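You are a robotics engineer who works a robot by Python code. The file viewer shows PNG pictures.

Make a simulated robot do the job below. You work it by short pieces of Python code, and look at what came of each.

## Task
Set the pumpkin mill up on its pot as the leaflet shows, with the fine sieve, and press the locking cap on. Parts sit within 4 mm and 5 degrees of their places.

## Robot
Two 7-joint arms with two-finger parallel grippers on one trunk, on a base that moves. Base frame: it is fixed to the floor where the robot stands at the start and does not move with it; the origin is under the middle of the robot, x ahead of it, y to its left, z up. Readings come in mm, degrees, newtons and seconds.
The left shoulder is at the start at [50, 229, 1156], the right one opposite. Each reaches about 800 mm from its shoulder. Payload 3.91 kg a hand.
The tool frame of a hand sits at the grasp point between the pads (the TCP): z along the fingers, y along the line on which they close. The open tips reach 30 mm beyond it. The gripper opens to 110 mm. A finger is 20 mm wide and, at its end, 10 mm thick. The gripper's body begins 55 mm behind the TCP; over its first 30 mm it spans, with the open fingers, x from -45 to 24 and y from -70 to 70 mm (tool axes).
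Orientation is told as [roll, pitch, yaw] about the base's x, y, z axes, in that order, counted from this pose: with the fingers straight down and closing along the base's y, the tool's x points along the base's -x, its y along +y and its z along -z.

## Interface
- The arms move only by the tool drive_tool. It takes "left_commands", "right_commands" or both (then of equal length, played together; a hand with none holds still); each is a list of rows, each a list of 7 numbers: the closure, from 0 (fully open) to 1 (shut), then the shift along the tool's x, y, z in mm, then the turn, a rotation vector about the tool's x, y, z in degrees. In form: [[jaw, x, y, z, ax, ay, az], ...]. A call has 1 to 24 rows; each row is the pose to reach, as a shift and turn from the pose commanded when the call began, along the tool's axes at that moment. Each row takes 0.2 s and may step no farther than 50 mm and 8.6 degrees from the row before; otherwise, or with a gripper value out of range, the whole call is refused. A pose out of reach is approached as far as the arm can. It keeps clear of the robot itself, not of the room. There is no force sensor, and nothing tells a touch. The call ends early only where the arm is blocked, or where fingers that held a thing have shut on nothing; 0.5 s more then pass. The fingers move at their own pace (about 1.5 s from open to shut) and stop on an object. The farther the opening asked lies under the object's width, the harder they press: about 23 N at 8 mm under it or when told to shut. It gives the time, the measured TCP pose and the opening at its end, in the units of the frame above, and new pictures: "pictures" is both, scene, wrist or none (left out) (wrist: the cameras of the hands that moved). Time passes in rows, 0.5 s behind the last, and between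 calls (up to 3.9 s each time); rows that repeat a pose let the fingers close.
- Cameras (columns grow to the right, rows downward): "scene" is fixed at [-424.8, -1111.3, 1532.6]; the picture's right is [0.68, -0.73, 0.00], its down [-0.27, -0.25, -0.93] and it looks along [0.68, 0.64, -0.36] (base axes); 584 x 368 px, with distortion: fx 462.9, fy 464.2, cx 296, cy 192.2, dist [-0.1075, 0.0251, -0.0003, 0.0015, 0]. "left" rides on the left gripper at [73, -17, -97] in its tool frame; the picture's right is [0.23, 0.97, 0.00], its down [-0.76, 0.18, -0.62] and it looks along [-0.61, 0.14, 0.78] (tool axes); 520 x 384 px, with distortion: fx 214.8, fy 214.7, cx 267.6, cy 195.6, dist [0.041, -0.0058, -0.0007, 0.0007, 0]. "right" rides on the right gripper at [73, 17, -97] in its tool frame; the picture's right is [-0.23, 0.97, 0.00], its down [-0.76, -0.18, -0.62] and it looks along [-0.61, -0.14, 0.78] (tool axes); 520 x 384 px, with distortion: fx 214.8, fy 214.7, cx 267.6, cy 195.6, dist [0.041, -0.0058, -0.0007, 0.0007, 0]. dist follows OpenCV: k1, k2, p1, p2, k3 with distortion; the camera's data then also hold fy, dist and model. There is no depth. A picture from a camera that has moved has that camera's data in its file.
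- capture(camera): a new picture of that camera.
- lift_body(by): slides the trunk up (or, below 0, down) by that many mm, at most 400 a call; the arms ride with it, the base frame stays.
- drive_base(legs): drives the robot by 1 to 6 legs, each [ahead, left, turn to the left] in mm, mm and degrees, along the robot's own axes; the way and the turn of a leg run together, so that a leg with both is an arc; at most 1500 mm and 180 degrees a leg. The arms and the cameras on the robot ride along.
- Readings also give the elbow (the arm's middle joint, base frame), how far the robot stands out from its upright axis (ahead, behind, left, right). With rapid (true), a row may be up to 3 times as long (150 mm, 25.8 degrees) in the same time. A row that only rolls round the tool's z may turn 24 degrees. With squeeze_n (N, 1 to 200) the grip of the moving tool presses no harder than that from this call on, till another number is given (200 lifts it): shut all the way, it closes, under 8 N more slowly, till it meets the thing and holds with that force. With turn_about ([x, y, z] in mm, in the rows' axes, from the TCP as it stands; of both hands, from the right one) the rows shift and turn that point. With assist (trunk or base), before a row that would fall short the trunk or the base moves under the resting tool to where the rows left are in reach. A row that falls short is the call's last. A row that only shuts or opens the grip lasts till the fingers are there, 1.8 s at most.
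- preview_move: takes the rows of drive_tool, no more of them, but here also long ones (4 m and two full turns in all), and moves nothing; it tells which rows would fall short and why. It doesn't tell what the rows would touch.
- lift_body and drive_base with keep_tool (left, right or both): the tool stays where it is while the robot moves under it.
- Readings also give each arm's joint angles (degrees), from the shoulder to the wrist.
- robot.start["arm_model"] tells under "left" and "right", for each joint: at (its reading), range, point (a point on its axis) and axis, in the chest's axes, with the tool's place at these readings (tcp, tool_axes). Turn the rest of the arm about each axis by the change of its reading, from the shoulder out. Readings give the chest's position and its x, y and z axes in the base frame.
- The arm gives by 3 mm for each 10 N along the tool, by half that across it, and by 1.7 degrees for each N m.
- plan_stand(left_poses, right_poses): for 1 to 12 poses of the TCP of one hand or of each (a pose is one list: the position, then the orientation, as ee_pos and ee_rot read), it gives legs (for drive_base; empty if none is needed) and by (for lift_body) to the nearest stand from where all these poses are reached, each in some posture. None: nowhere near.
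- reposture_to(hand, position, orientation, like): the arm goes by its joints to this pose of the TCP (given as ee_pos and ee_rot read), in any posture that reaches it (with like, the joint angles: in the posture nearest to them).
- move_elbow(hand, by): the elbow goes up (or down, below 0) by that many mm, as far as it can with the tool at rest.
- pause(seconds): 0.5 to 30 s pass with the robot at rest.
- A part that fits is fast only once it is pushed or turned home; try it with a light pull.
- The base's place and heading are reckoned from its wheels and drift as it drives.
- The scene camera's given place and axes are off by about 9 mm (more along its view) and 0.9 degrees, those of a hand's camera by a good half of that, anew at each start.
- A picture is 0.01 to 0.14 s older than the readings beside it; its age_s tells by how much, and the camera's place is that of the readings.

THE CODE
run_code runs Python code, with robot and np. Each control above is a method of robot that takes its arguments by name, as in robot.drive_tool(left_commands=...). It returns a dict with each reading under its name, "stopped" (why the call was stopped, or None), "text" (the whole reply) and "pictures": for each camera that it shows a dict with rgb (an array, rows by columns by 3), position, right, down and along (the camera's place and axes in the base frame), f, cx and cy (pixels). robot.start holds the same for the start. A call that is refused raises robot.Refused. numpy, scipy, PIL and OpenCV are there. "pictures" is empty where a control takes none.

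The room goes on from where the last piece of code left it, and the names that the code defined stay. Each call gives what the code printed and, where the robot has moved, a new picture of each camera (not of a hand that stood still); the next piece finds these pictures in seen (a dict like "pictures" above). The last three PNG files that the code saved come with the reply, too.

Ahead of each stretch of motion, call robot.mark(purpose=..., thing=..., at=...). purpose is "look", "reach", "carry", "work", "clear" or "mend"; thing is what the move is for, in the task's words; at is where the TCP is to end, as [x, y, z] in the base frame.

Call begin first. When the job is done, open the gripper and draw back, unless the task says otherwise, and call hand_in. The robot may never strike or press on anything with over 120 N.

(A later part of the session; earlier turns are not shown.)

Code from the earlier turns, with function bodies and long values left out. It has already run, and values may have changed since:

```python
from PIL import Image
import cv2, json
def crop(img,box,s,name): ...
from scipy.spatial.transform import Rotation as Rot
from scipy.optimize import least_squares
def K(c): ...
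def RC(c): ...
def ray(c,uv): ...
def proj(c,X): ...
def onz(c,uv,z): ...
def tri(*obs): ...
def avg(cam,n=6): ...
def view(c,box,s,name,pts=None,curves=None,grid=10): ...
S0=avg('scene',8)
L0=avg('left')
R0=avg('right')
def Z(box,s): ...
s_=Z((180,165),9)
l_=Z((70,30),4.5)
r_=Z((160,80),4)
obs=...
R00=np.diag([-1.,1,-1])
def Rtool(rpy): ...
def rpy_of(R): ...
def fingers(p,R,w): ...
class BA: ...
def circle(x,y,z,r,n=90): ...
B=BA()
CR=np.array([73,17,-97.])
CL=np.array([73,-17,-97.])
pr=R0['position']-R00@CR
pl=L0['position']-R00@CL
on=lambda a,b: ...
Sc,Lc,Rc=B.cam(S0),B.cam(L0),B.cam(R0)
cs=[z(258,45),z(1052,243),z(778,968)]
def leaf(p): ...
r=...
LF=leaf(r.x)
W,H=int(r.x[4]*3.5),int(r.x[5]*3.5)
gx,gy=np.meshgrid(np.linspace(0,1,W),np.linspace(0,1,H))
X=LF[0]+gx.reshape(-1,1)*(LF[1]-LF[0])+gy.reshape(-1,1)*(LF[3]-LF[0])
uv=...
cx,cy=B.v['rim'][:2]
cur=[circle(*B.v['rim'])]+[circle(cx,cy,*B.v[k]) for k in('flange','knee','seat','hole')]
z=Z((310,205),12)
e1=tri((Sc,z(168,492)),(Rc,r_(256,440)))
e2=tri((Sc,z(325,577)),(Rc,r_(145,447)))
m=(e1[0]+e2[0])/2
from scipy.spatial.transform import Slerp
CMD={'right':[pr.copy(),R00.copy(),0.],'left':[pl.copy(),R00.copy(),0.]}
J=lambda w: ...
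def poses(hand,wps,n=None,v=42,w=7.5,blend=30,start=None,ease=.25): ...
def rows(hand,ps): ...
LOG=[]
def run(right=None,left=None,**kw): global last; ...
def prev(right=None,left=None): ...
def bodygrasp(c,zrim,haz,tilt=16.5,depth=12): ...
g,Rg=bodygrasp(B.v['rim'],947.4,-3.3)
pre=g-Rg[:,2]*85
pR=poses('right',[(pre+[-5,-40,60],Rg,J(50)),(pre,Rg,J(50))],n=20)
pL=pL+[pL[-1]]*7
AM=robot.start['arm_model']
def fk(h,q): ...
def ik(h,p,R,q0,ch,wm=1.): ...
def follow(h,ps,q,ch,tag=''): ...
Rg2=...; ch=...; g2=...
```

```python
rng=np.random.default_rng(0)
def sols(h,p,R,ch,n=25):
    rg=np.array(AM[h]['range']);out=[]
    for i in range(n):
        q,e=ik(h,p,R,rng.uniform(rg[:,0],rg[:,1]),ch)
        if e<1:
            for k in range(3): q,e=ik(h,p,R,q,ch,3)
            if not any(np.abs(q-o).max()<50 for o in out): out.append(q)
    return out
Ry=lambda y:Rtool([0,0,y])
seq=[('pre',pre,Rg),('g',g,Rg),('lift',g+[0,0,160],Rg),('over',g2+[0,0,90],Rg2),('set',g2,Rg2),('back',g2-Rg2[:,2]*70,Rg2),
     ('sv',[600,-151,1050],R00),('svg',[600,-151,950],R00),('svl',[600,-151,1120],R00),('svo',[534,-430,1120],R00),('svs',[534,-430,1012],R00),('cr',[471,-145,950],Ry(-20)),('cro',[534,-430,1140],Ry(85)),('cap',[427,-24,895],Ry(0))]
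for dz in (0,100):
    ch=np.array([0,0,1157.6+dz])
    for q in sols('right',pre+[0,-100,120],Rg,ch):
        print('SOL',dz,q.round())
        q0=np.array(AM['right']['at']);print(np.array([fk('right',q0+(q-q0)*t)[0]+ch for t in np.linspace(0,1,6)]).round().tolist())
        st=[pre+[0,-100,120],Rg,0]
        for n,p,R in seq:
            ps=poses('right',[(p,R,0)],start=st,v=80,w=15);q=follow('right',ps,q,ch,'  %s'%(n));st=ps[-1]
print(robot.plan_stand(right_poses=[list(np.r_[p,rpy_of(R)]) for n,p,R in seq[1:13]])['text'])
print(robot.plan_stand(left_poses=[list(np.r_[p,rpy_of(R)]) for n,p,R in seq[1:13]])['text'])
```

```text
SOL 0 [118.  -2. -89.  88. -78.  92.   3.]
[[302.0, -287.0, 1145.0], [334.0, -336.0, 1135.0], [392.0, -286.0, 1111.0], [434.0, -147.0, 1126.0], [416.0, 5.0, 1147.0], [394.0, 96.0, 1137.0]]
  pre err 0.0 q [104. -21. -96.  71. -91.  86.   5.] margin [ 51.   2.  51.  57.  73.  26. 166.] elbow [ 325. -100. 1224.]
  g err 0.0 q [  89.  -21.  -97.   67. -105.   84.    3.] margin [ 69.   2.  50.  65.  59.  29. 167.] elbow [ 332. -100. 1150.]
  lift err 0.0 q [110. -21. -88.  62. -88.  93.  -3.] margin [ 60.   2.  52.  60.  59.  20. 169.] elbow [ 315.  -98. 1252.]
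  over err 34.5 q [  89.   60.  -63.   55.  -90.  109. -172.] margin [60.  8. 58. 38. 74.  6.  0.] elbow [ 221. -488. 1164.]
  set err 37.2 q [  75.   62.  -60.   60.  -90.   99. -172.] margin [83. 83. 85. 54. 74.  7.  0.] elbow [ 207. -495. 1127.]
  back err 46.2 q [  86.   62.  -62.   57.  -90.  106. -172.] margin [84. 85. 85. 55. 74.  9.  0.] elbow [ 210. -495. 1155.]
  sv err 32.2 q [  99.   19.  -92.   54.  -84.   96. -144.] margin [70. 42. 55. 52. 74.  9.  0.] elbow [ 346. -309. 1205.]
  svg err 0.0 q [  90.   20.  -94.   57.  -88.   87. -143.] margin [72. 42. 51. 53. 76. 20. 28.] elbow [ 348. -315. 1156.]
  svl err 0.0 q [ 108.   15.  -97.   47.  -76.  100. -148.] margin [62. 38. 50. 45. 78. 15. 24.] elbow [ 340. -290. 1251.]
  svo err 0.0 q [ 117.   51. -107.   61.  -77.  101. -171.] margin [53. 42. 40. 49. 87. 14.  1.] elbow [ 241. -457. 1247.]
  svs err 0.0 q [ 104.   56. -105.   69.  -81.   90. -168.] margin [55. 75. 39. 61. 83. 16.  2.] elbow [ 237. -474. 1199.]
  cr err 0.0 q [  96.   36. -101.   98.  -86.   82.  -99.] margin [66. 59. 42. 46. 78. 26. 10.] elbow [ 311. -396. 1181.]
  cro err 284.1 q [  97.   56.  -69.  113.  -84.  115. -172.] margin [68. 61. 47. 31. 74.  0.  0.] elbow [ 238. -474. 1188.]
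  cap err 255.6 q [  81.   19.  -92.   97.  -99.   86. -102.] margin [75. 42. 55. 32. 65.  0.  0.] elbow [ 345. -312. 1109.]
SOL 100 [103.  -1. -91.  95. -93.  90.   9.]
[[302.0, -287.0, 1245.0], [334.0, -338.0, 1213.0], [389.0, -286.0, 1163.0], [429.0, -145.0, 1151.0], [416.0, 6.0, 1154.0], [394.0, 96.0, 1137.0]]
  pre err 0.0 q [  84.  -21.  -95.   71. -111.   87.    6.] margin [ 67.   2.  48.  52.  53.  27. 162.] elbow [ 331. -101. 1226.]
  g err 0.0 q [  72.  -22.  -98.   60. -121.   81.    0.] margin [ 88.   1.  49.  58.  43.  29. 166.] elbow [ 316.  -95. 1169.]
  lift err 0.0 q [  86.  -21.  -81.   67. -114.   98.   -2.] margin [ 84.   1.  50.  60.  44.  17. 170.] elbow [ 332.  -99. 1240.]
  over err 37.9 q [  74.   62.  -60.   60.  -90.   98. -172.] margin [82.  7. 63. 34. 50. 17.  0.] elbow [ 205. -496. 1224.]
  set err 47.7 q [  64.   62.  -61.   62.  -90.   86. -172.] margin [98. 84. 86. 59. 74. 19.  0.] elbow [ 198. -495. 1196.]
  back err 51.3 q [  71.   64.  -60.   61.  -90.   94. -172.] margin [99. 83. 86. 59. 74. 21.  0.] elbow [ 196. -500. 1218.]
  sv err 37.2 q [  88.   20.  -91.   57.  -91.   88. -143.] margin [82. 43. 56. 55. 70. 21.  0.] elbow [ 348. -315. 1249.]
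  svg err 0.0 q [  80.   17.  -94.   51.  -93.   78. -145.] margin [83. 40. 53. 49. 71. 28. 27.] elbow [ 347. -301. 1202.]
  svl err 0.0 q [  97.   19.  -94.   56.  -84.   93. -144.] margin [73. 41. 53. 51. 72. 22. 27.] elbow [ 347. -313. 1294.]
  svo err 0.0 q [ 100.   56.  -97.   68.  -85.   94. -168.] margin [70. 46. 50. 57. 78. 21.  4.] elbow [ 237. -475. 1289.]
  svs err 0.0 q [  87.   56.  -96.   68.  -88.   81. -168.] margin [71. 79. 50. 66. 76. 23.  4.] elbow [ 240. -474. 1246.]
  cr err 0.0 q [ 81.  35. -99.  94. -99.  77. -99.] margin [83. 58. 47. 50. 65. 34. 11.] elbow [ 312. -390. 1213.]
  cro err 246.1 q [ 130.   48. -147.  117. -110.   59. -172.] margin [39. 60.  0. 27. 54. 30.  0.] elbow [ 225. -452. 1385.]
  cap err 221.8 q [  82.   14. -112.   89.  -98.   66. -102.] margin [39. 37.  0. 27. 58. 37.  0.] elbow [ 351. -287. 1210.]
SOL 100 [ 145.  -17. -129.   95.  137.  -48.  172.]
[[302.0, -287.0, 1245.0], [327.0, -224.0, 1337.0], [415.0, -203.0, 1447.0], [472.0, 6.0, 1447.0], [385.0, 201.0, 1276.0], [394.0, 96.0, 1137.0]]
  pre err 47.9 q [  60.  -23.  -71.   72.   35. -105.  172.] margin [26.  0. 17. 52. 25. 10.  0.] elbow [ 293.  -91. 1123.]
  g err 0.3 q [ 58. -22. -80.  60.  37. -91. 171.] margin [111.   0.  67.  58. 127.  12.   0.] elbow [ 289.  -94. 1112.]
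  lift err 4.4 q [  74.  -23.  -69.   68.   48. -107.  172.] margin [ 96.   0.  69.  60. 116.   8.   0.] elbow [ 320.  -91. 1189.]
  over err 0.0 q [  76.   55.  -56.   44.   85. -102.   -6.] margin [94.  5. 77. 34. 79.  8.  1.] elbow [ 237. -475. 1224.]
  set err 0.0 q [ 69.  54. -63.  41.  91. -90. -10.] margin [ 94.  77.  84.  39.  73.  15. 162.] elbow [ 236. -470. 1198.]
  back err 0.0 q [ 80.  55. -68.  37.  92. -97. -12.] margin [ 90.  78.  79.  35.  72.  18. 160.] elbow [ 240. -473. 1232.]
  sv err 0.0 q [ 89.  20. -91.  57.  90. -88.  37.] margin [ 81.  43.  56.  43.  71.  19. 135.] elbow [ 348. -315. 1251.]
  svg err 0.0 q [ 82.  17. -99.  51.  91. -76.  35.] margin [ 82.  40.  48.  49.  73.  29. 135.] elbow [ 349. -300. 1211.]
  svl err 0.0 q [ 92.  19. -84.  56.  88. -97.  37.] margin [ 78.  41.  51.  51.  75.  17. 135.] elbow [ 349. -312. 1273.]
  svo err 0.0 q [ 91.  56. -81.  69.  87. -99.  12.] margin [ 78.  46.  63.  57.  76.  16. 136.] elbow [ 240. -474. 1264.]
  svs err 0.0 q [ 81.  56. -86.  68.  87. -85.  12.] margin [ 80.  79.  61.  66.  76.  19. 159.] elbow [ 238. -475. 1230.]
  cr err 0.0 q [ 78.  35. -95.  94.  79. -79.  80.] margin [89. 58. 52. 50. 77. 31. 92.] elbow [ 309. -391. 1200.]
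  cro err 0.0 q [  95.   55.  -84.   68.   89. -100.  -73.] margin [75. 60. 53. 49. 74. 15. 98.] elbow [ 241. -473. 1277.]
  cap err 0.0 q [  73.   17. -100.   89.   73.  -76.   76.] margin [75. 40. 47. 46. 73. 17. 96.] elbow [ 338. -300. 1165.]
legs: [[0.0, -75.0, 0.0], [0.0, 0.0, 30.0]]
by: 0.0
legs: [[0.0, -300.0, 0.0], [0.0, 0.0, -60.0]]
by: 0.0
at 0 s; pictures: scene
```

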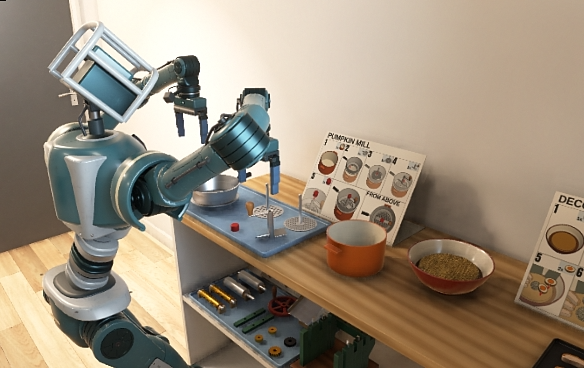

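```python
def bodygrasp(c,zrim,az,tilt=16.5,depth=12,flip=False):
    R=Rtool([tilt,0,az+90]) if not flip else Rtool([-tilt,0,az-90]); a=np.radians(az)
    return np.array([c[0]+93*np.cos(a),c[1]+93*np.sin(a),zrim])+R[:,2]*depth,R
for by,dz,az,fl in((-420,0,158,False),(-420,80,158,False),(-420,80,158,True),(-450,80,165,True)):
    print(by,dz,az,fl)
    ch=np.array([0,by,1157.6+dz]);q=np.array(AM['left']['at']);st=[pl+[0,by,dz],R00,0]
    g,Rg=bodygrasp(B.v['rim'],947.4,az,flip=fl);g2,Rg2=bodygrasp(B.v['pot'],1007,az+87,flip=fl)
    seq=[('pre',g-Rg[:,2]*85,Rg),('g',g,Rg),('lift',g+[0,0,160],Rg),('over',g2+[0,0,90],Rg2),('set',g2,Rg2),('back',g2-Rg2[:,2]*70,Rg2),
     ('sv',[600,-151,1050],R00),('svg',[600,-151,950],R00),('svl',[600,-151,1120],R00),('svo',[534,-430,1120],R00),('svs',[534,-430,1012],R00),('cr',[471,-145,950],Ry(-110)),('cro',[534,-430,1140],Ry(0)),('cap',[427,-24,895],Ry(0))]
    for n,p,R in seq:
        ps=poses('left',[(p,R,0)],start=st,v=80,w=15);q=follow('left',ps,q,ch,'  %s'%(n));st=ps[-1]
for uv in((0,155),(100,139),(300,105),(500,70)): print('edge',onz(Rc,uv,853).round())
for uv in((2,30),(50,100),(60,95)): print('wall',onz(Rc,uv,0).round())
view(R0,(0,0,520,270),2.8,'a.png',grid=20)
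```

```text
-420 0 158 False
  pre err 0.0 q [ 101.   87.  -94.   64.   99.  -85. -135.] margin [47. 53. 51. 24. 43. 11. 37.] elbow [  86.  118. 1163.]
  g err 0.0 q [  88.   83.  -95.   62.  105.  -71. -136.] margin [70. 60. 52. 60. 59. 32. 36.] elbow [ 105.  115. 1153.]
  lift err 0.0 q [ 110.   79.  -89.   57.   94.  -97. -133.] margin [60. 63. 52. 55. 60. 18. 37.] elbow [ 122.  110. 1184.]
  over err 0.0 q [ 111.  -17. -102.   49.  103. -101.   37.] margin [58.  6. 45. 33. 61. 14. 48.] elbow [ 324. -300. 1257.]
  set err 0.0 q [ 102.  -16. -106.   54.   99.  -93.   42.] margin [ 60.   6.  41.  48.  61.  16. 130.] elbow [ 337. -294. 1214.]
  back err 0.0 q [ 108.  -20. -101.   48.  101. -100.   39.] margin [ 62.   3.  43.  46.  63.  15. 130.] elbow [ 323. -313. 1240.]
  sv err 0.0 q [ 105.   31. -105.   56.  105.  -92.   24.] margin [ 61.   9.  42.  51.  59.  16. 129.] elbow [ 318.  -49. 1226.]
  svg err 0.0 q [  97.   32. -108.   59.  103.  -81.   25.] margin [ 66.  54.  39.  55.  59.  25. 147.] elbow [ 322.  -44. 1184.]
  svl err 0.0 q [ 106.   28.  -90.   49.   96. -104.   21.] margin [ 64.  51.  41.  47.  62.  11. 147.] elbow [ 323.  -63. 1233.]
  svo err 0.0 q [109.   1. -94.  54. 107. -99.  54.] margin [ 59.  24.  49.  50.  54.  13. 118.] elbow [ 343. -203. 1259.]
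  svs err 0.0 q [ 102.    4. -101.   63.  105.  -86.   57.] margin [ 62.  25.  45.  54.  56.  18. 115.] elbow [ 355. -189. 1217.]
  cr err 0.0 q [  96.   55. -101.  100.   92.  -83.  -65.] margin [ 68.  30.  45.  44.  59.  29. 107.] elbow [ 245.   50. 1173.]
  cro err 0.0 q [ 114.    0. -100.   52.  115.  -98.   51.] margin [ 56.  23.  47.  45.  49.  17. 113.] elbow [ 334. -211. 1282.]
  cap err 0.0 q [  91.   73. -104.  101.   88.  -77.   29.] margin [ 57.  28.  43.  40.  50.  19. 115.] elbow [ 161.   99. 1154.]
-420 80 158 False
  pre err 0.0 q [  97.   87. -105.   64.  106.  -71. -138.] margin [47. 53. 42. 21. 43. 12. 34.] elbow [  86.  118. 1237.]
  g err 0.0 q [  80.   79. -104.   57.  116.  -59. -142.] margin [75. 61. 41. 55. 48. 46. 30.] elbow [ 125.  110. 1220.]
  lift err 0.0 q [  99.   83.  -93.   62.   99.  -84. -133.] margin [71. 63. 45. 57. 51. 31. 31.] elbow [ 104.  115. 1246.]
  over err 0.0 q [ 99. -15. -98.  54.  91. -98.  42.] margin [65.  8. 47. 29. 66. 16. 48.] elbow [ 341. -290. 1279.]
  set err 0.0 q [  90.  -16. -104.   52.   86.  -90.   44.] margin [ 73.   7.  43.  50.  74.  18. 128.] elbow [ 343. -295. 1231.]
  back err 0.0 q [ 95. -18. -96.  51.  86. -98.  43.] margin [ 75.   5.  46.  49.  78.  17. 128.] elbow [ 338. -306. 1259.]
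  sv err 0.0 q [ 93.  33. -95.  59.  94. -88.  26.] margin [ 75.  10.  51.  54.  70.  18. 125.] elbow [ 321.  -39. 1249.]
  svg err 0.0 q [ 82.  31. -95.  55.  89. -79.  24.] margin [ 79.  54.  50.  53.  71.  28. 146.] elbow [ 323.  -49. 1198.]
  svl err 0.0 q [ 99.  32. -92.  57.  95. -96.  25.] margin [ 71.  55.  51.  54.  69.  19. 146.] elbow [ 321.  -44. 1278.]
  svo err 0.0 q [ 99.   4. -92.  62.  99. -94.  57.] margin [ 71.  27.  54.  57.  65.  18. 115.] elbow [ 357. -188. 1288.]
  svs err 0.0 q [ 86.   5. -90.  63.  87. -88.  58.] margin [ 73.  27.  56.  60.  67.  22. 113.] elbow [ 360. -185. 1215.]
  cr err 0.0 q [ 83.  53. -98.  97.  84. -77. -65.] margin [ 84.  30.  49.  47.  78.  28. 107.] elbow [ 249.   46. 1209.]
  cro err 0.0 q [ 99.   4. -87.  60.  96. -98.  57.] margin [ 71.  27.  50.  47.  68.  17. 113.] elbow [ 356. -191. 1288.]
  cap err 0.0 q [ 72.  69. -95.  96.  81. -69.  28.] margin [ 70.  31.  52.  43.  66.  20. 112.] elbow [ 172.   91. 1196.]
-420 80 158 True
  pre err 0.0 q [ 91.  87. -99.  64. 106. -71.  42.] margin [50. 53. 48. 23. 43. 11. 87.] elbow [  86.  118. 1235.]
  g err 0.0 q [ 77.  79. -99.  57. 114. -59.  38.] margin [ 81.  61.  47.  55.  50.  46. 130.] elbow [ 124.  110. 1217.]
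  lift err 0.0 q [ 92.  83. -84.  62.  98. -85.  47.] margin [ 78.  63.  49.  57.  52.  30. 125.] elbow [ 105.  115. 1241.]
  over err 115.8 q [  54.  -23.  -26.   66.   -8. -115.  172.] margin [75.  0. 58. 29. 67.  0.  0.] elbow [ 289. -320. 1088.]
  set err 111.8 q [  41.  -23.  -27.   74.  -15. -115.  172.] margin [107.   0. 120.  66. 149.   0.   0.] elbow [ 247. -321. 1035.]
  back err 121.9 q [  48.  -23.  -28.   71.  -10. -115.  172.] margin [108.   0. 119.  69. 150.   0.   0.] elbow [ 272. -321. 1063.]
  sv err 99.0 q [ 84.  32. -77.  59.  80. -96.  25.] margin [86.  0. 70. 56. 84.  0.  0.] elbow [ 321.  -42. 1213.]
  svg err 0.0 q [ 75.  31. -80.  55.  78. -85.  24.] margin [ 87.  54.  67.  53.  84.  21. 147.] elbow [ 318.  -50. 1171.]
  svl err 0.0 q [  91.   31.  -75.   57.   82. -103.   25.] margin [ 79.  54.  67.  54.  82.  12. 147.] elbow [ 325.  -47. 1246.]
  svo err 0.0 q [ 96.   4. -86.  62.  93. -97.  58.] margin [ 74.  27.  61.  57.  71.  13. 114.] elbow [ 359. -189. 1273.]
  svs err 0.0 q [ 85.   5. -88.  63.  85. -89.  58.] margin [ 75.  27.  59.  60.  71.  20. 113.] elbow [ 359. -185. 1211.]
  cr err 0.0 q [ 82.  53. -97.  97.  84. -77. -65.] margin [ 85.  30.  50.  47.  79.  27. 107.] elbow [ 249.   46. 1208.]
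  cro err 0.0 q [102.   4. -93.  60. 102. -94.  57.] margin [ 68.  27.  51.  47.  62.  20. 113.] elbow [ 354. -191. 1303.]
  cap err 0.0 q [ 73.  69. -96.  96.  81. -69.  28.] margin [ 68.  31.  49.  43.  63.  22. 113.] elbow [ 173.   91. 1197.]
-450 80 165 True
  pre err 0.0 q [  97.   87. -106.   62.  106.  -70.   47.] margin [47. 53. 41. 23. 43. 12. 87.] elbow [  85.   88. 1237.]
  g err 0.0 q [  78.   79. -101.   54.  115.  -58.   42.] margin [ 74.  61.  40.  52.  49.  47. 125.] elbow [ 126.   79. 1217.]
  lift err 0.0 q [ 94.  83. -86.  59.  97. -84.  51.] margin [ 76.  63.  48.  53.  51.  31. 121.] elbow [ 106.   84. 1243.]
  over err 120.9 q [  54.  -23.  -20.   66.  -14. -115.  172.] margin [73.  0. 57. 31. 68.  0.  0.] elbow [ 289. -348. 1085.]
  set err 116.8 q [  40.  -23.  -22.   74.  -20. -115.  172.] margin [106.   0. 125.  66. 144.   0.   0.] elbow [ 247. -349. 1034.]
  back err 126.8 q [  48.  -23.  -23.   71.  -15. -115.  172.] margin [108.   0. 124.  69. 145.   0.   0.] elbow [ 272. -349. 1063.]
  sv err 103.2 q [  71.  -13.   45.   57.  -51. -110.  -29.] margin [ 99.   0. 102.  55. 113.   0.   0.] elbow [ 343. -278. 1150.]
  svg err 0.0 q [ 63. -13.  48.  53. -48. -98. -27.] margin [100.   9.  98.  51. 113.   7. 143.] elbow [ 328. -275. 1109.]
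  svl err 0.0 q [  82.  -15.   55.   55.  -64. -112.  -32.] margin [ 88.   8.  92.  53. 100.   1. 140.] elbow [ 352. -287. 1208.]
  svo err 63.2 q [  79.    4.  -56.   66.   65. -115.   54.] margin [ 87.   0.  89.  30.  96.   0. 118.] elbow [ 357. -218. 1191.]
  svs err 0.0 q [ 74.   8. -71.  68.  69. -99.  55.] margin [ 89.  29.  76.  65.  90.   5. 115.] elbow [ 350. -196. 1161.]
  cr err 0.0 q [ 77.  57. -91.  96.  82. -80. -70.] margin [ 93.  34.  56.  48.  82.  18. 102.] elbow [ 232.   28. 1197.]
  cro err 0.0 q [101.   9. -91.  65. 100. -96.  57.] margin [ 69.  32.  56.  48.  64.  16. 108.] elbow [ 353. -192. 1297.]
  cap err 0.0 q [ 73.  71. -96.  92.  83. -68.  23.] margin [ 69.  36.  49.  44.  64.  21. 114.] elbow [ 164.   66. 1200.]
edge [ 313. -815.  853.]
edge [ 324. -609.  853.]
edge [ 345. -233.  853.]
edge [368.  74. 853.]
wall [   17. -1412.     0.]
wall [  302. -1456.     0.]
wall [  291. -1386.     0.]
at 0 s; pictures: a.png
```

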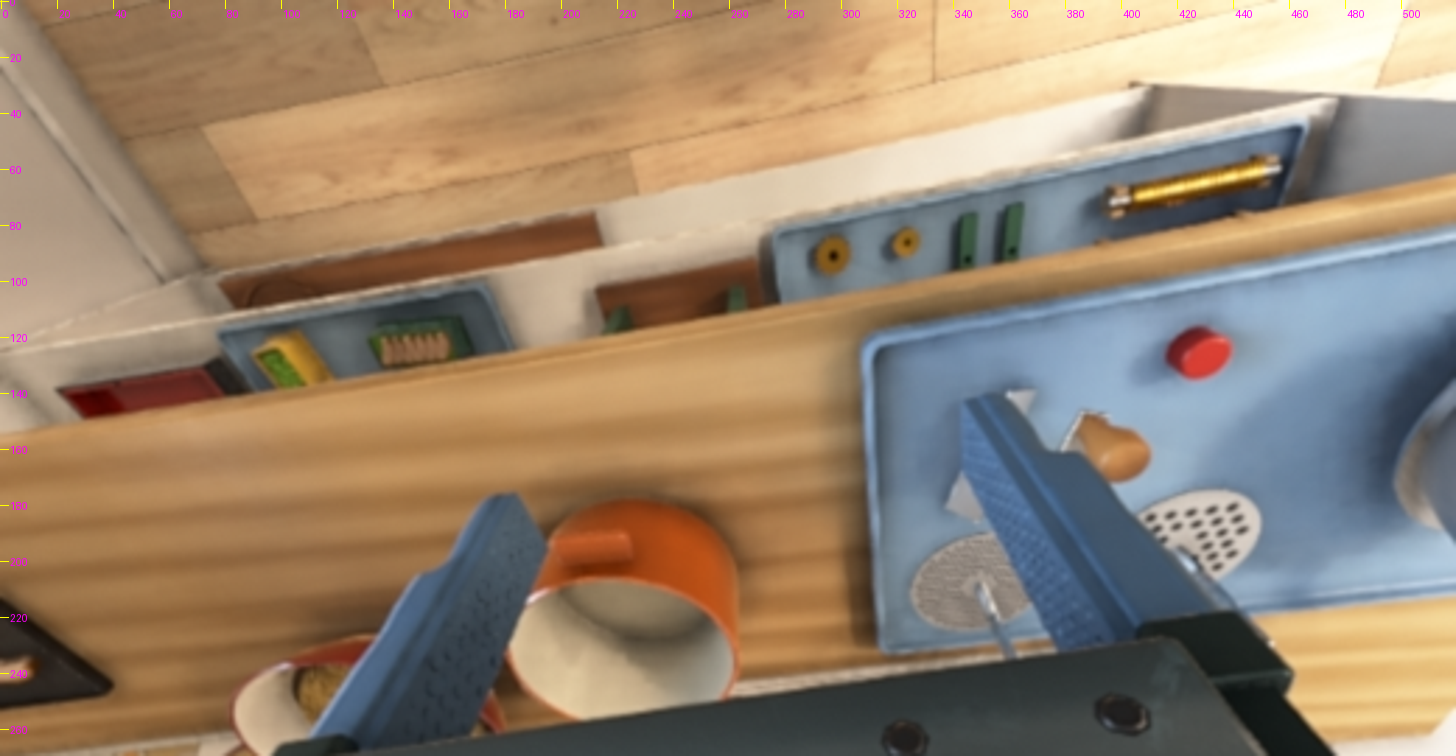

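```python
AZ=155
g,Rg=bodygrasp(B.v['rim'],947.4,AZ,depth=10);pre=g-Rg[:,2]*75
pL=poses('left',[(pre-Rg[:,2]*50,None,J(42)),(pre,Rg,J(42))]);print(len(pL))
prev(left=pL+[[g,Rg,J(42)],[g+[0,0,70],Rg,J(42)]])
txt=robot.preview_move(left_commands=rows('left',pL))['text']
NV=[0]
def shot(cam,n=4):
    c=avg(cam,n);NV[0]+=1;c['name']=cam;c['id']=cam[0].upper()+str(NV[0])
    if cam!='scene':
        c['cmd']=[np.copy(a) for a in CMD[cam]]
        c0,C=(L0,CL) if cam=='left' else (R0,CR)
        c['Rt']=RC(c)@RC(c0).T@R00; c['pt']=c['position']-c['Rt']@C
        print(c['id'],'tcp by camera',c['pt'].round(1),rpy_of(c['Rt']).round(2))
    return c
if 'short' not in txt:
    robot.mark(purpose='reach',thing='mill body',at=g.round().tolist())
    run(left=pL); L1=shot('left')
    Lc1=B.cam(L1);cur=[circle(*B.v['rim'])]+[circle(cx,cy,*B.v[k]) for k in('flange','knee','seat','hole')]+[np.array([B.v[k] for k in obs])]
    view(Lc1,(0,0,520,270),3,'a.png',curves=cur,grid=20)
```

```text
18
every row is in reach
left cmd [ 406.7  236.2 1009.7] [  16.5    0.  -115. ]
None time_s: 4.1
left_ee_pos: [406.4, 234.5, 1006.9]
left_ee_rot: [16.4, -0.1, -114.7]
left_width: 43.9
left_joint angles: [93.2, 66.9, -86.5, 126.2, 85.5, -80.9, -54.8]
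left_elbow: [191.7, 504.6, 1166.8]
right_ee_pos: [301.2, -288.4, 1143.6]
right_ee_rot: [0.0, 0.0, 0.0]
right_width: 110.0
right_joint angles: [-4.8, 120.3, 31.0, 125.9, -51.4, 90.3, -134.2]
right_elbow: [81.5, -490.0, 1320.9]
left joints allow a turn about the tool's z of: [110.0, -220.0]
trunk travel left (down, up): [-376.0, 127.0]
robot x, y, heading: [3.5, -0.3, -0.2]
stands out: [452.0, 295.0, 568.0, 565.0]
chest position: [-0.1, 0.4, 1157.6]
chest axes: [[1.0, 0.0, -0.0002], [0.0, 1.0, 0.0001], [0.0002, -0.0001, 1.0]]
L1 tcp by camera [ 406.6  235.4 1008.6] [  16.42   -0.02 -114.81]
at 4 s; pictures: scene, left, a.png
```

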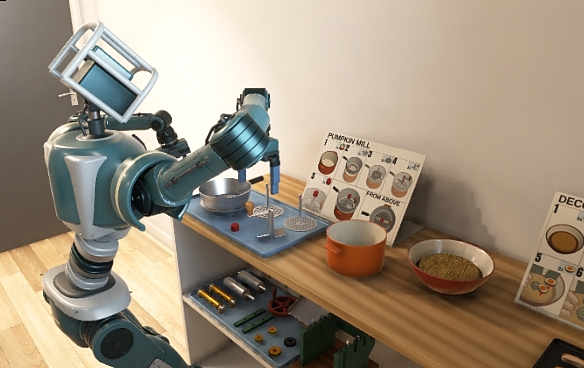

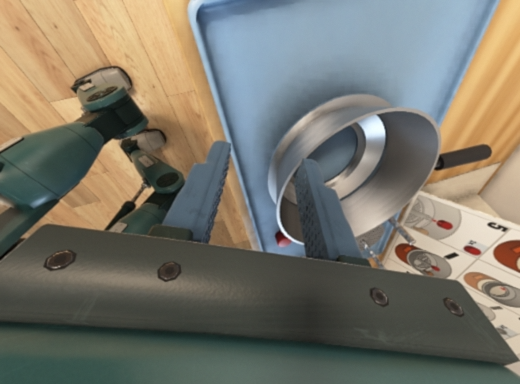

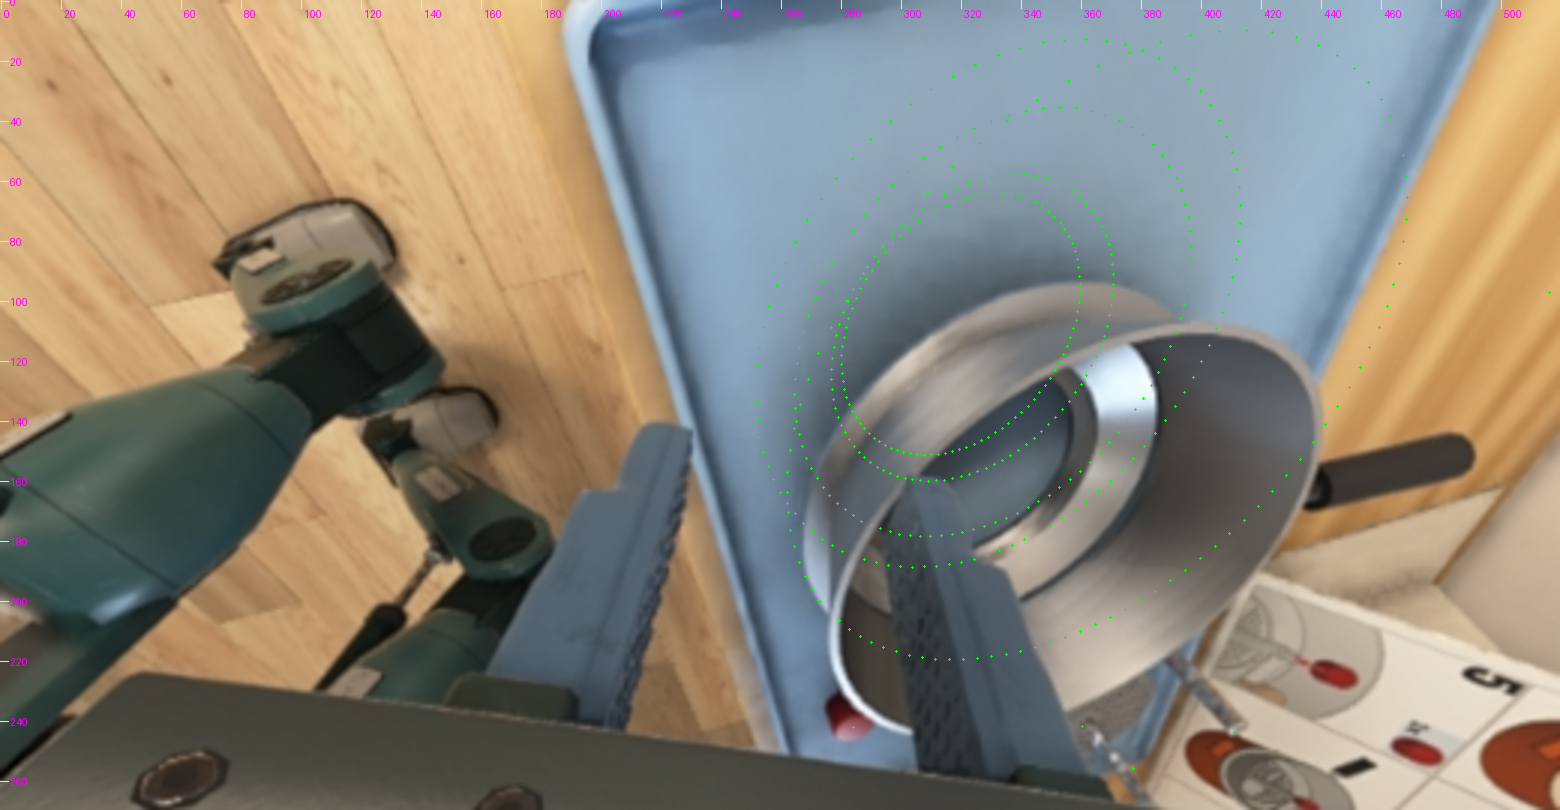

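```python
S1=shot('scene',8);R1=shot('right')
view(S1,(180,165,330,265),9,'a.png')
view(L1,(255,80,505,270),6,'b.png')
d=np.abs(S1['rgb'].astype(int)-S0['rgb']).astype(np.uint8)
d2=np.abs(R1['rgb'].astype(int)-R0['rgb']).astype(np.uint8)
im=Image.new('RGB',(1400,1100));im.paste(Image.fromarray(np.clip(d*3.,0,255).astype(np.uint8)),(0,0));im.paste(Image.fromarray(np.clip(d2*3.,0,255).astype(np.uint8)),(600,0))
view(R1,(380,110,520,250),5,'t.png');im.paste(Image.open('t.png'),(0,400));im.save('c.png')
import os;os.remove('t.png')
```

```text
R3 tcp by camera [ 302.  -286.  1145.4] [ 0.01  0.01 -0.  ]
at 4 s; pictures: a.png, b.png, c.png
```

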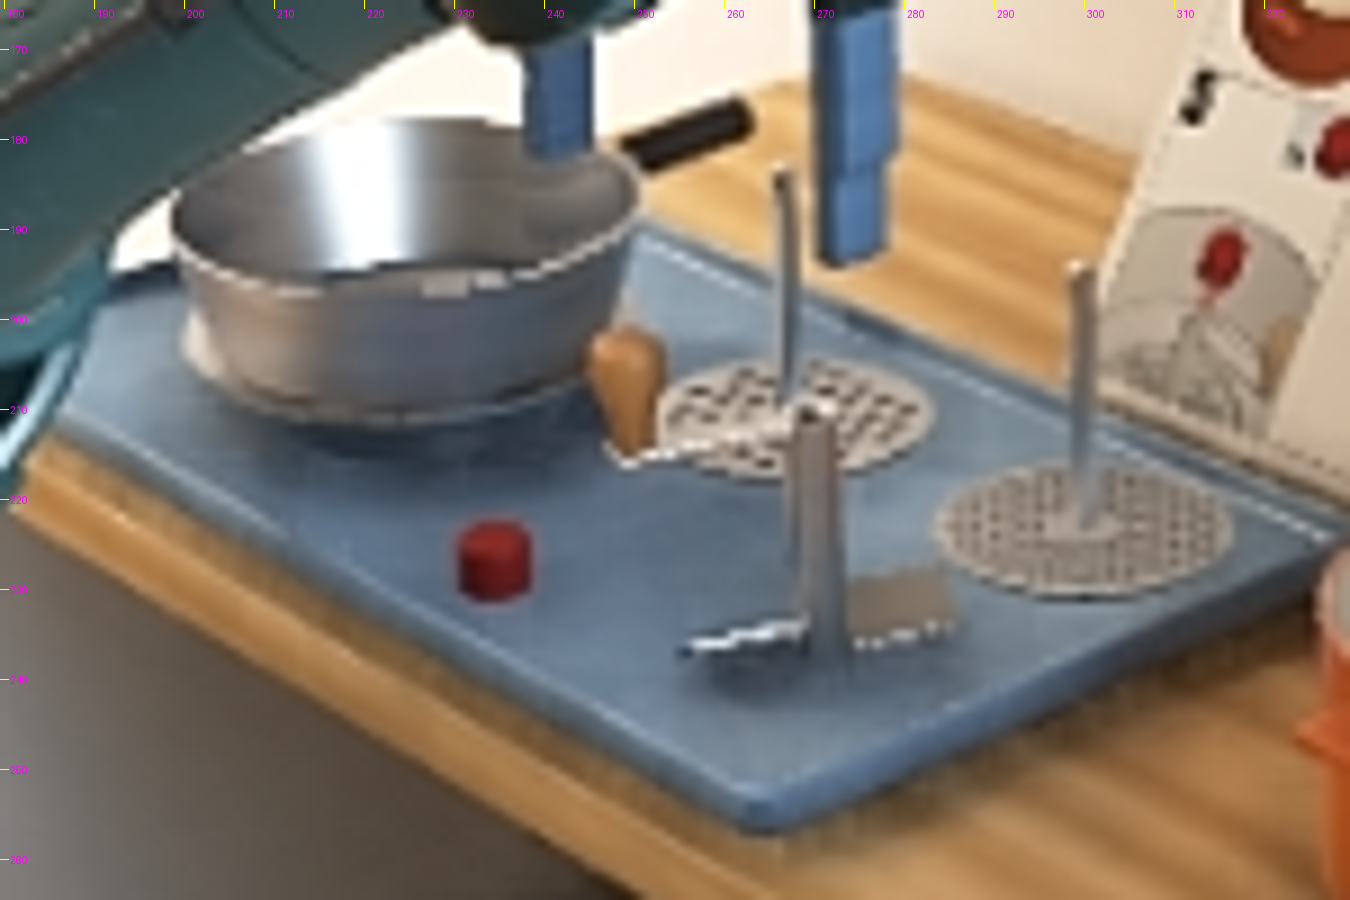

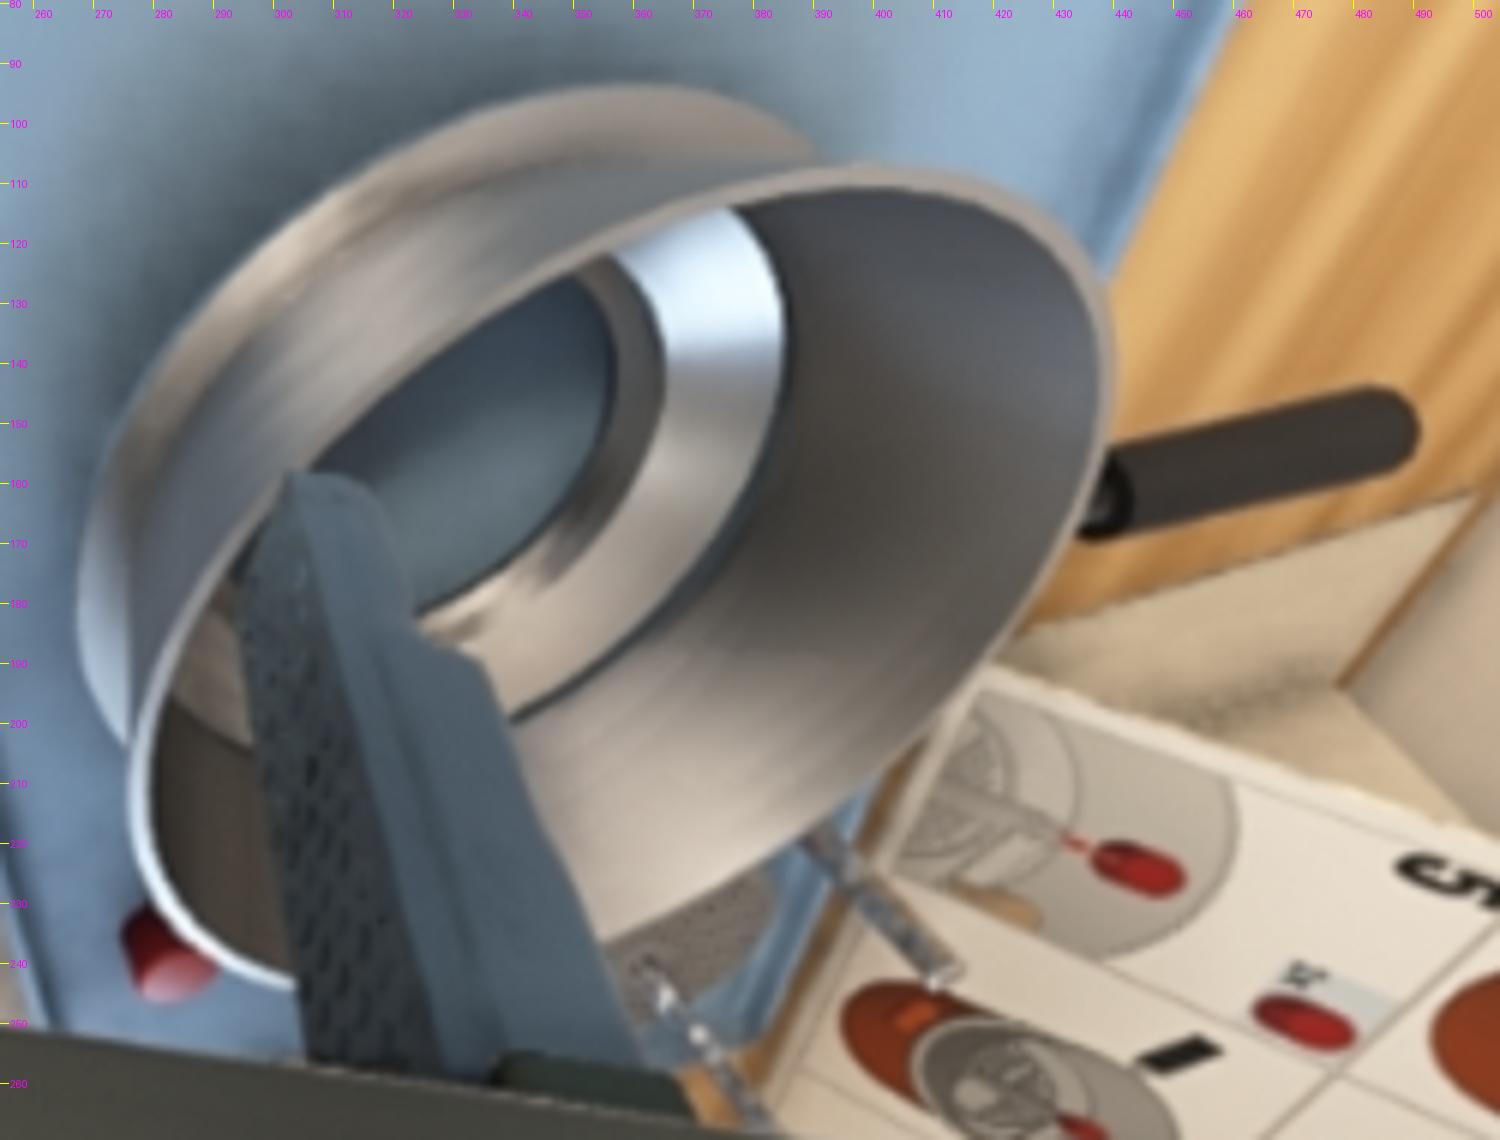

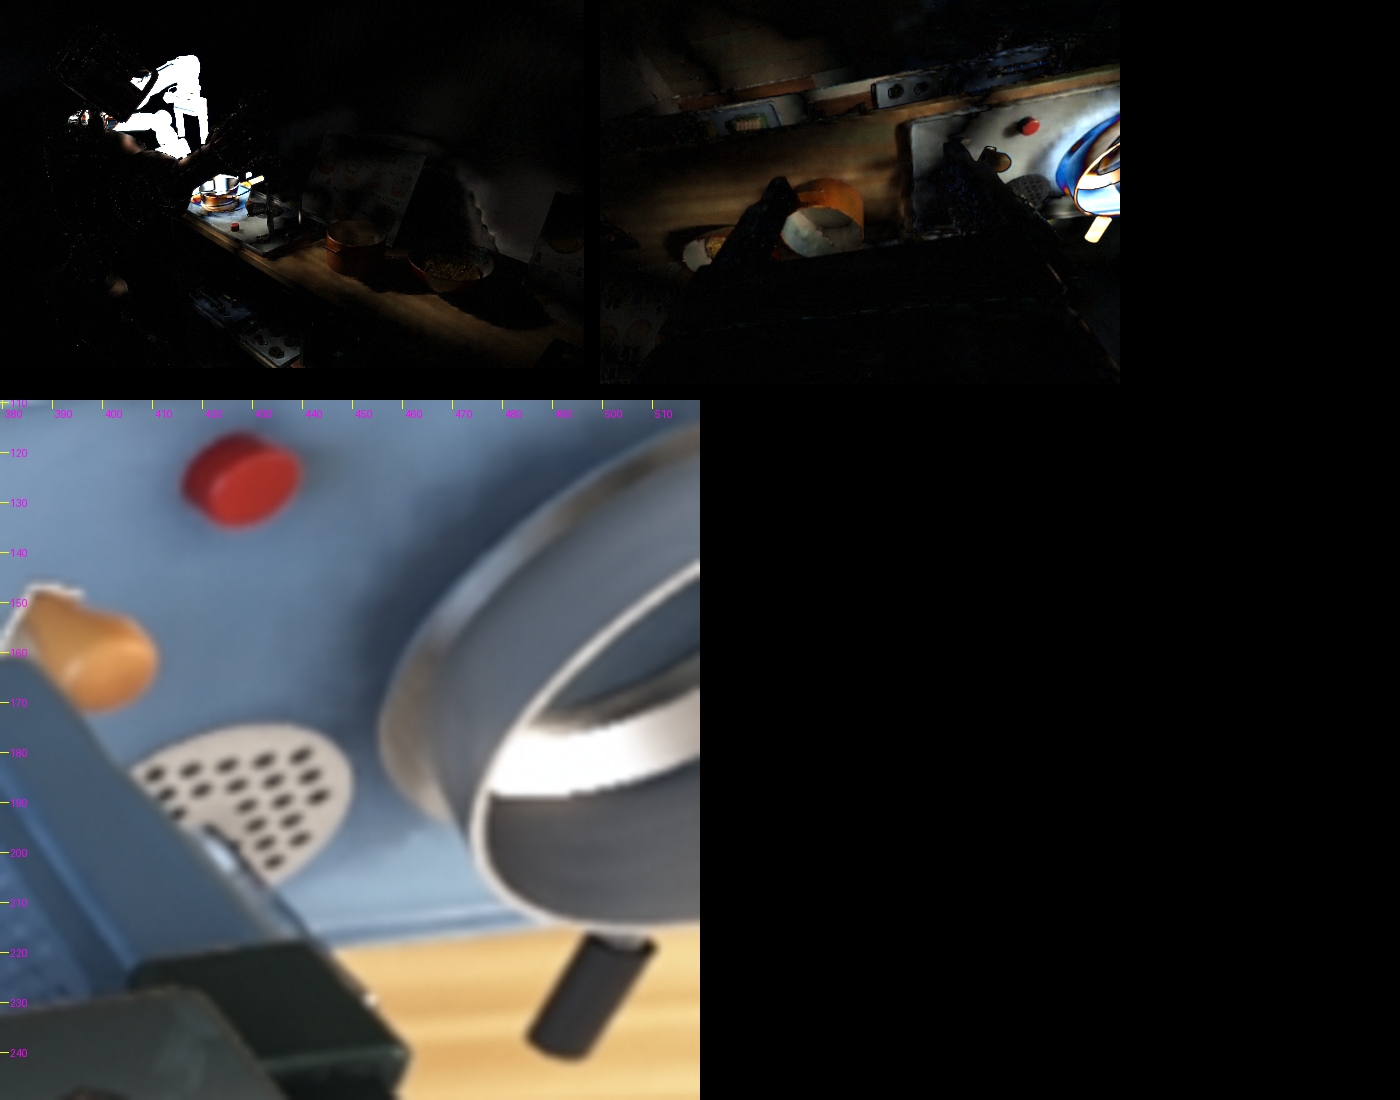

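```python
def addpose(c,s=.4,a=.08): B.var('pose_'+c['id'],np.zeros(6),[s,s,s,a,a,a])
for c in (L0,L1): addpose(c)
B.var('b1',[505,120])
rimat=lambda a,dr=0:(lambda v:[*v[a][:2],v['rim'][2],v['rim'][3]+dr])
z=Z((255,80),6);zz=lambda L:[z(*p) for p in L]
B.circ(L1,'rim',zz([(140,800),(160,670),(215,565),(330,440),(450,330),(600,243),(720,195),(860,176),(980,193),(1070,260),(1106,370),(1085,500),(1030,605),(165,905),(220,962),(285,982)]),.6,fn=rimat('b1'))
B.circ(L1,'flange',zz([(125,745),(78,620),(90,490),(160,345),(280,225),(420,133),(530,95),(640,83),(740,103),(810,145)]),.7,fn=on('b1','flange'))
B.circ(L1,'knee',zz([(730,210),(772,265),(784,340),(770,440),(725,535),(650,620),(570,685),(515,715)]),.7,fn=on('b1','knee'))
B.circ(L1,'seat',zz([(612,255),(652,300),(667,380),(645,470),(590,550)]),.7,fn=on('b1','seat'))
B.circ(L1,'hole',zz([(572,277),(608,320),(617,380),(595,460),(545,527),(480,582),(420,615)]),.7,fn=on('b1','hole'))
B.pt(L1,'coarse top',z(940,973));B.pt(L1,'captop',z(175,980),1);B.pt(L1,'fine base',z(645,968),1)
z=s_
B.circ(S1,'rim',zz([(174,222),(200,262),(260,284),(330,292),(440,286),(540,264),(610,232),(638,195),(615,155),(500,124),(410,118),(310,128)]),.5,fn=rimat('b1'))
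B.circ(S1,'flange',zz([(183,350),(215,388),(290,415),(380,420),(480,408),(570,378)]),.7,fn=on('b1','flange'))
z=lambda x,y:Z((380,110),5)(x,y-400)
B.circ(R1,'rim',zz([(695,568),(600,643),(525,718),(483,790),(480,860),(520,908),(590,927),(690,927)]),.6,fn=rimat('b1'))
B.circ(R1,'flange',zz([(690,425),(590,483),(490,563),(420,640),(381,720),(395,785),(440,820)]),.8,fn=on('b1','flange'))
B.circ(R1,'knee',zz([(495,793),(560,797),(630,783),(695,757)]),.8,fn=on('b1','knee'))
z=Z((0,0),3)
for j,(sg,uv) in enumerate([((1,-1,1),z(692,430)),((1,1,1),z(911,476)),((-1,1,1),z(883,540))]):
    B.pt(L1,'f%d'%j,uv,1,fn=lambda v,sg=sg:L1['pt']+L1['Rt']@((v['fing']-[0,55-21.5,0])*sg))
B.solve()
Lc1=B.cam(L1);Sc=B.cam(S1);Rc=B.cam(R1)
h1=tri((Lc1,Z((255,80),6)(1385,428)),(Sc,s_(742,117)),(Rc,Z((380,110),5)(557,643)));h2=tri((Lc1,Z((255,80),6)(1100,497)),(Sc,s_(636,156)),(Rc,Z((380,110),5)(622,538)))
print(h1,h2,[np.degrees(np.arctan2(*(h[0][:2]-B.v['b1'])[::-1])) for h in(h1,h2)])
def bodycur(c,dz=0): return [circle(c[0],c[1],B.v['rim'][2]+dz,B.v['rim'][3])]+[circle(c[0],c[1],B.v[k][0]+dz,B.v[k][1]) for k in('flange','knee','seat','hole')]
view(Lc1,(255,80,505,270),6,'b.png',curves=bodycur(B.v['b1']))
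```

```text
cam_scene [-4.93 -7.22  2.24 -0.62 -0.18  0.06] +- [3.4 3.5 5.3 0.1 0.1 0.1]
cam_left [ 2.35 -0.36  7.21 -0.13 -0.05  0.14] +- [0.5 0.6 1.3 0.1 0.1 0.1]
cam_right [ 2.51 -3.71 -7.57 -0.07  0.31  0.01] +- [0.5 0.7 1.3 0.2 0.1 0.1]
captop [426.38 -24.22 877.53] +- [1.  1.  1.7]
coarse base [597.58   2.54 863.05] +- [1.  0.9 1.5]
coarse top [597.53   2.64 967.06] +- [1.  0.9 1.4]
fine base [ 602.45 -151.47  862.98] +- [1.3 1.  1.5]
tube top [ 472.05 -146.01  950.72] +- [1.4 1.3 2. ]
knob [ 411.16 -119.95  982.58] +- [1.4 1.2 2.1]
traycorner [ 373.93 -221.43  866.01] +- [1.7 1.6 2.8]
traycorner2 [ 655.14 -237.46  871.71] +- [7.3 3.3 6.1]
handle end [678.15 182.54 937.03] +- [7.4 4.6 6.2]
fing [ 9.3  55.98 30.11] +- [0.2 0.4 0.7]
pot [ 535.54 -431.53  950.73   79.98] +- [1.6 1.3 1.7 0.5]
potb [852.44  75.44] +- [3.5 2.8]
rim [508.79 190.92 945.21  93.86] +- [0.7 0.7 1.1 0.3]
flange [892.06  90.48] +- [1.3 0.4]
knee [887.35  75.72] +- [1.5 0.6]
seat [872.79  57.54] +- [1.7 0.6]
hole [863.5   50.31] +- [1.6 0.5]
disc [56.4] +- [0.3]
pose_L0 [-0.19  0.02 -0.08  0.04  0.    0.03] +- [0.4 0.3 0.4 0.1 0.1 0.1]
pose_L1 [-0.07 -0.18  0.05  0.02  0.04 -0.03] +- [0.3 0.4 0.4 0.1 0.1 0.1]
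b1 [511.9  125.02] +- [0.6 0.6]
{'R0:coarse top': 1.5}
(array([681. , 113.8, 938.6]), [1.6, 1.2, 1.1]) (array([623.2, 117.3, 934.9]), [0.6, 0.6, 1.2]) [np.float64(-3.7977085645786874), np.float64(-3.9702680411934956)]
at 4 s; pictures: b.png
```

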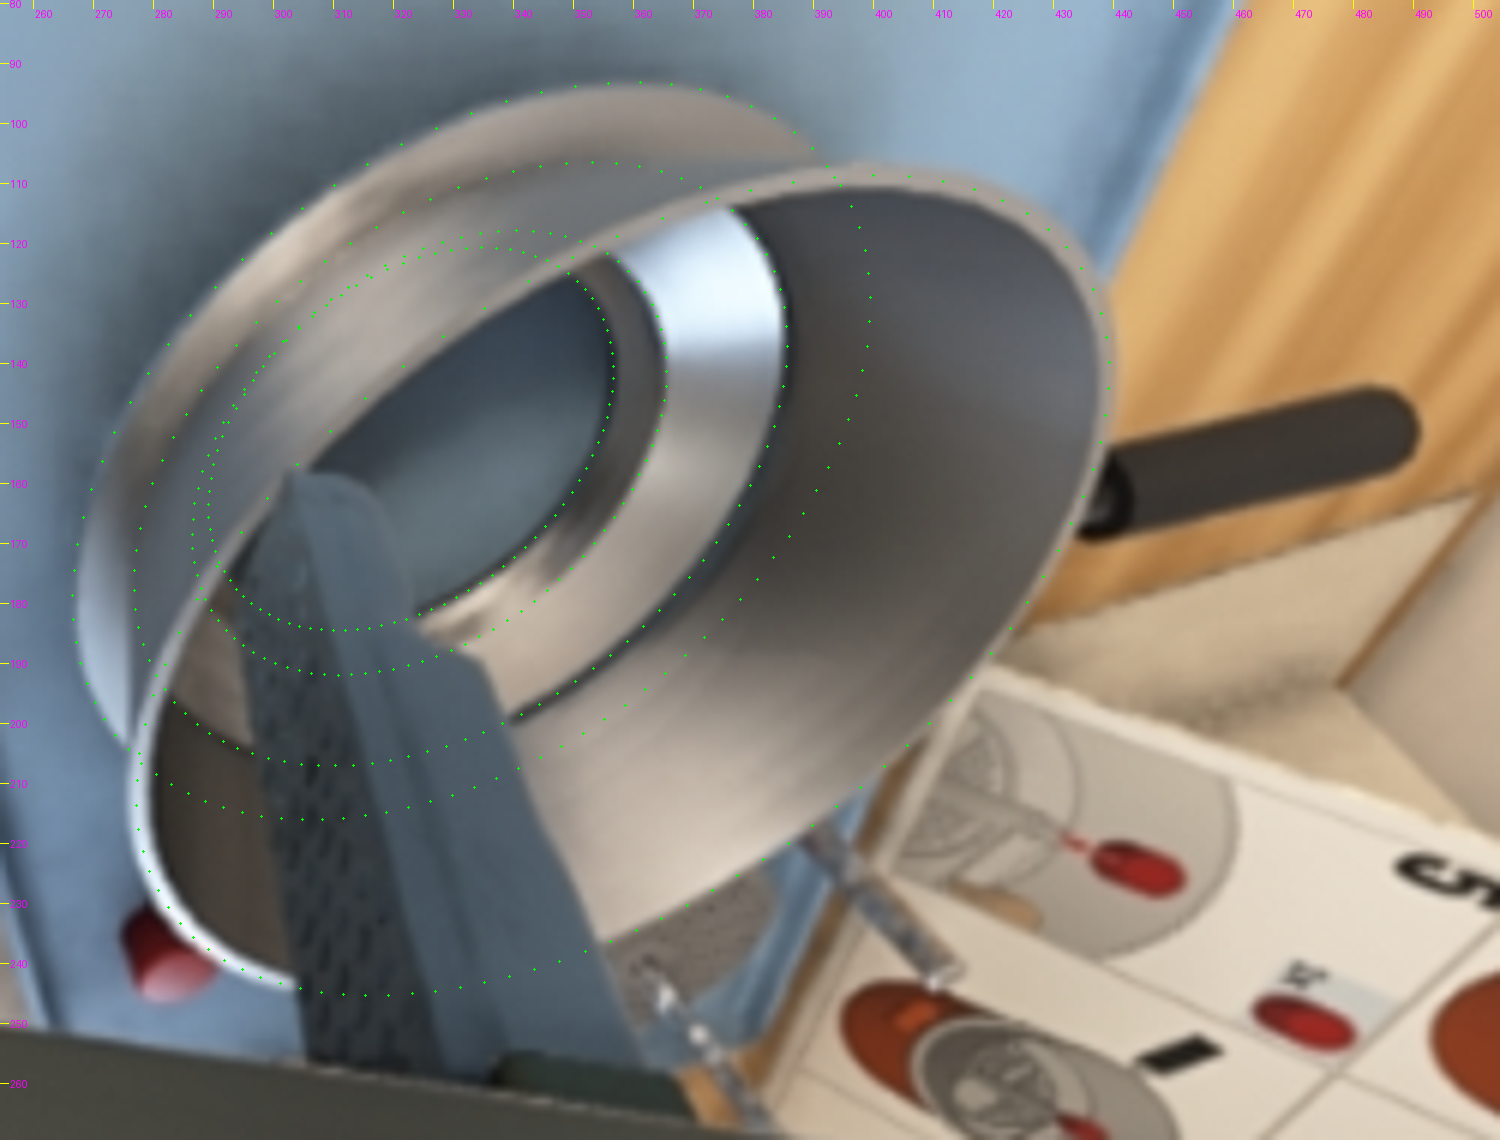

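```python
def bodygrasp(c,zrim,az,tilt=16.8,depth=10):
    R=Rtool([tilt,0,az+90]); a=np.radians(az)
    return np.array([c[0]+93.6*np.cos(a),c[1]+93.6*np.sin(a),zrim])+R[:,2]*depth,R
g,Rg=bodygrasp(B.v['b1'],945.2,AZ); off=np.array([0,.6,1.])
pL=poses('left',[(g+off-Rg[:,2]*70,Rg,None),(g+off,Rg,None)],v=30,blend=25);print(len(pL))
robot.mark(purpose='reach',thing='mill body',at=g.round().tolist())
run(left=pL);L2=shot('left')
view(B.cam(L2),(120,0,520,270),3.7,'a.png',curves=bodycur(B.v['b1']),grid=20)
```

```text
7
left cmd [429.7 164.  936.6] [  16.8    0.  -115. ]
None time_s: 5.9
left_ee_pos: [429.4, 162.4, 935.4]
left_ee_rot: [16.7, -0.2, -114.7]
left_width: 43.9
left_joint angles: [86.2, 51.5, -93.2, 121.0, 72.8, -74.2, -42.9]
left_elbow: [258.0, 460.3, 1141.4]
right_ee_pos: [301.1, -288.3, 1143.7]
right_ee_rot: [0.0, 0.0, 0.0]
right_width: 110.0
right_joint angles: [-4.8, 120.3, 31.0, 125.9, -51.3, 90.3, -134.2]
right_elbow: [81.5, -490.0, 1320.9]
left joints allow a turn about the tool's z of: [130.0, -220.0]
trunk travel left (down, up): [-376.0, 127.0]
robot x, y, heading: [3.5, -0.3, -0.2]
stands out: [474.0, 295.0, 519.0, 565.0]
chest position: [-0.3, 0.5, 1157.5]
chest axes: [[1.0, 0.0, 0.0], [0.0, 1.0, 0.0], [0.0, 0.0, 1.0]]
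L4 tcp by camera [429.3 161.8 936.5] [  16.57   -0.14 -114.75]
at 6 s; pictures: scene, left, a.png
```

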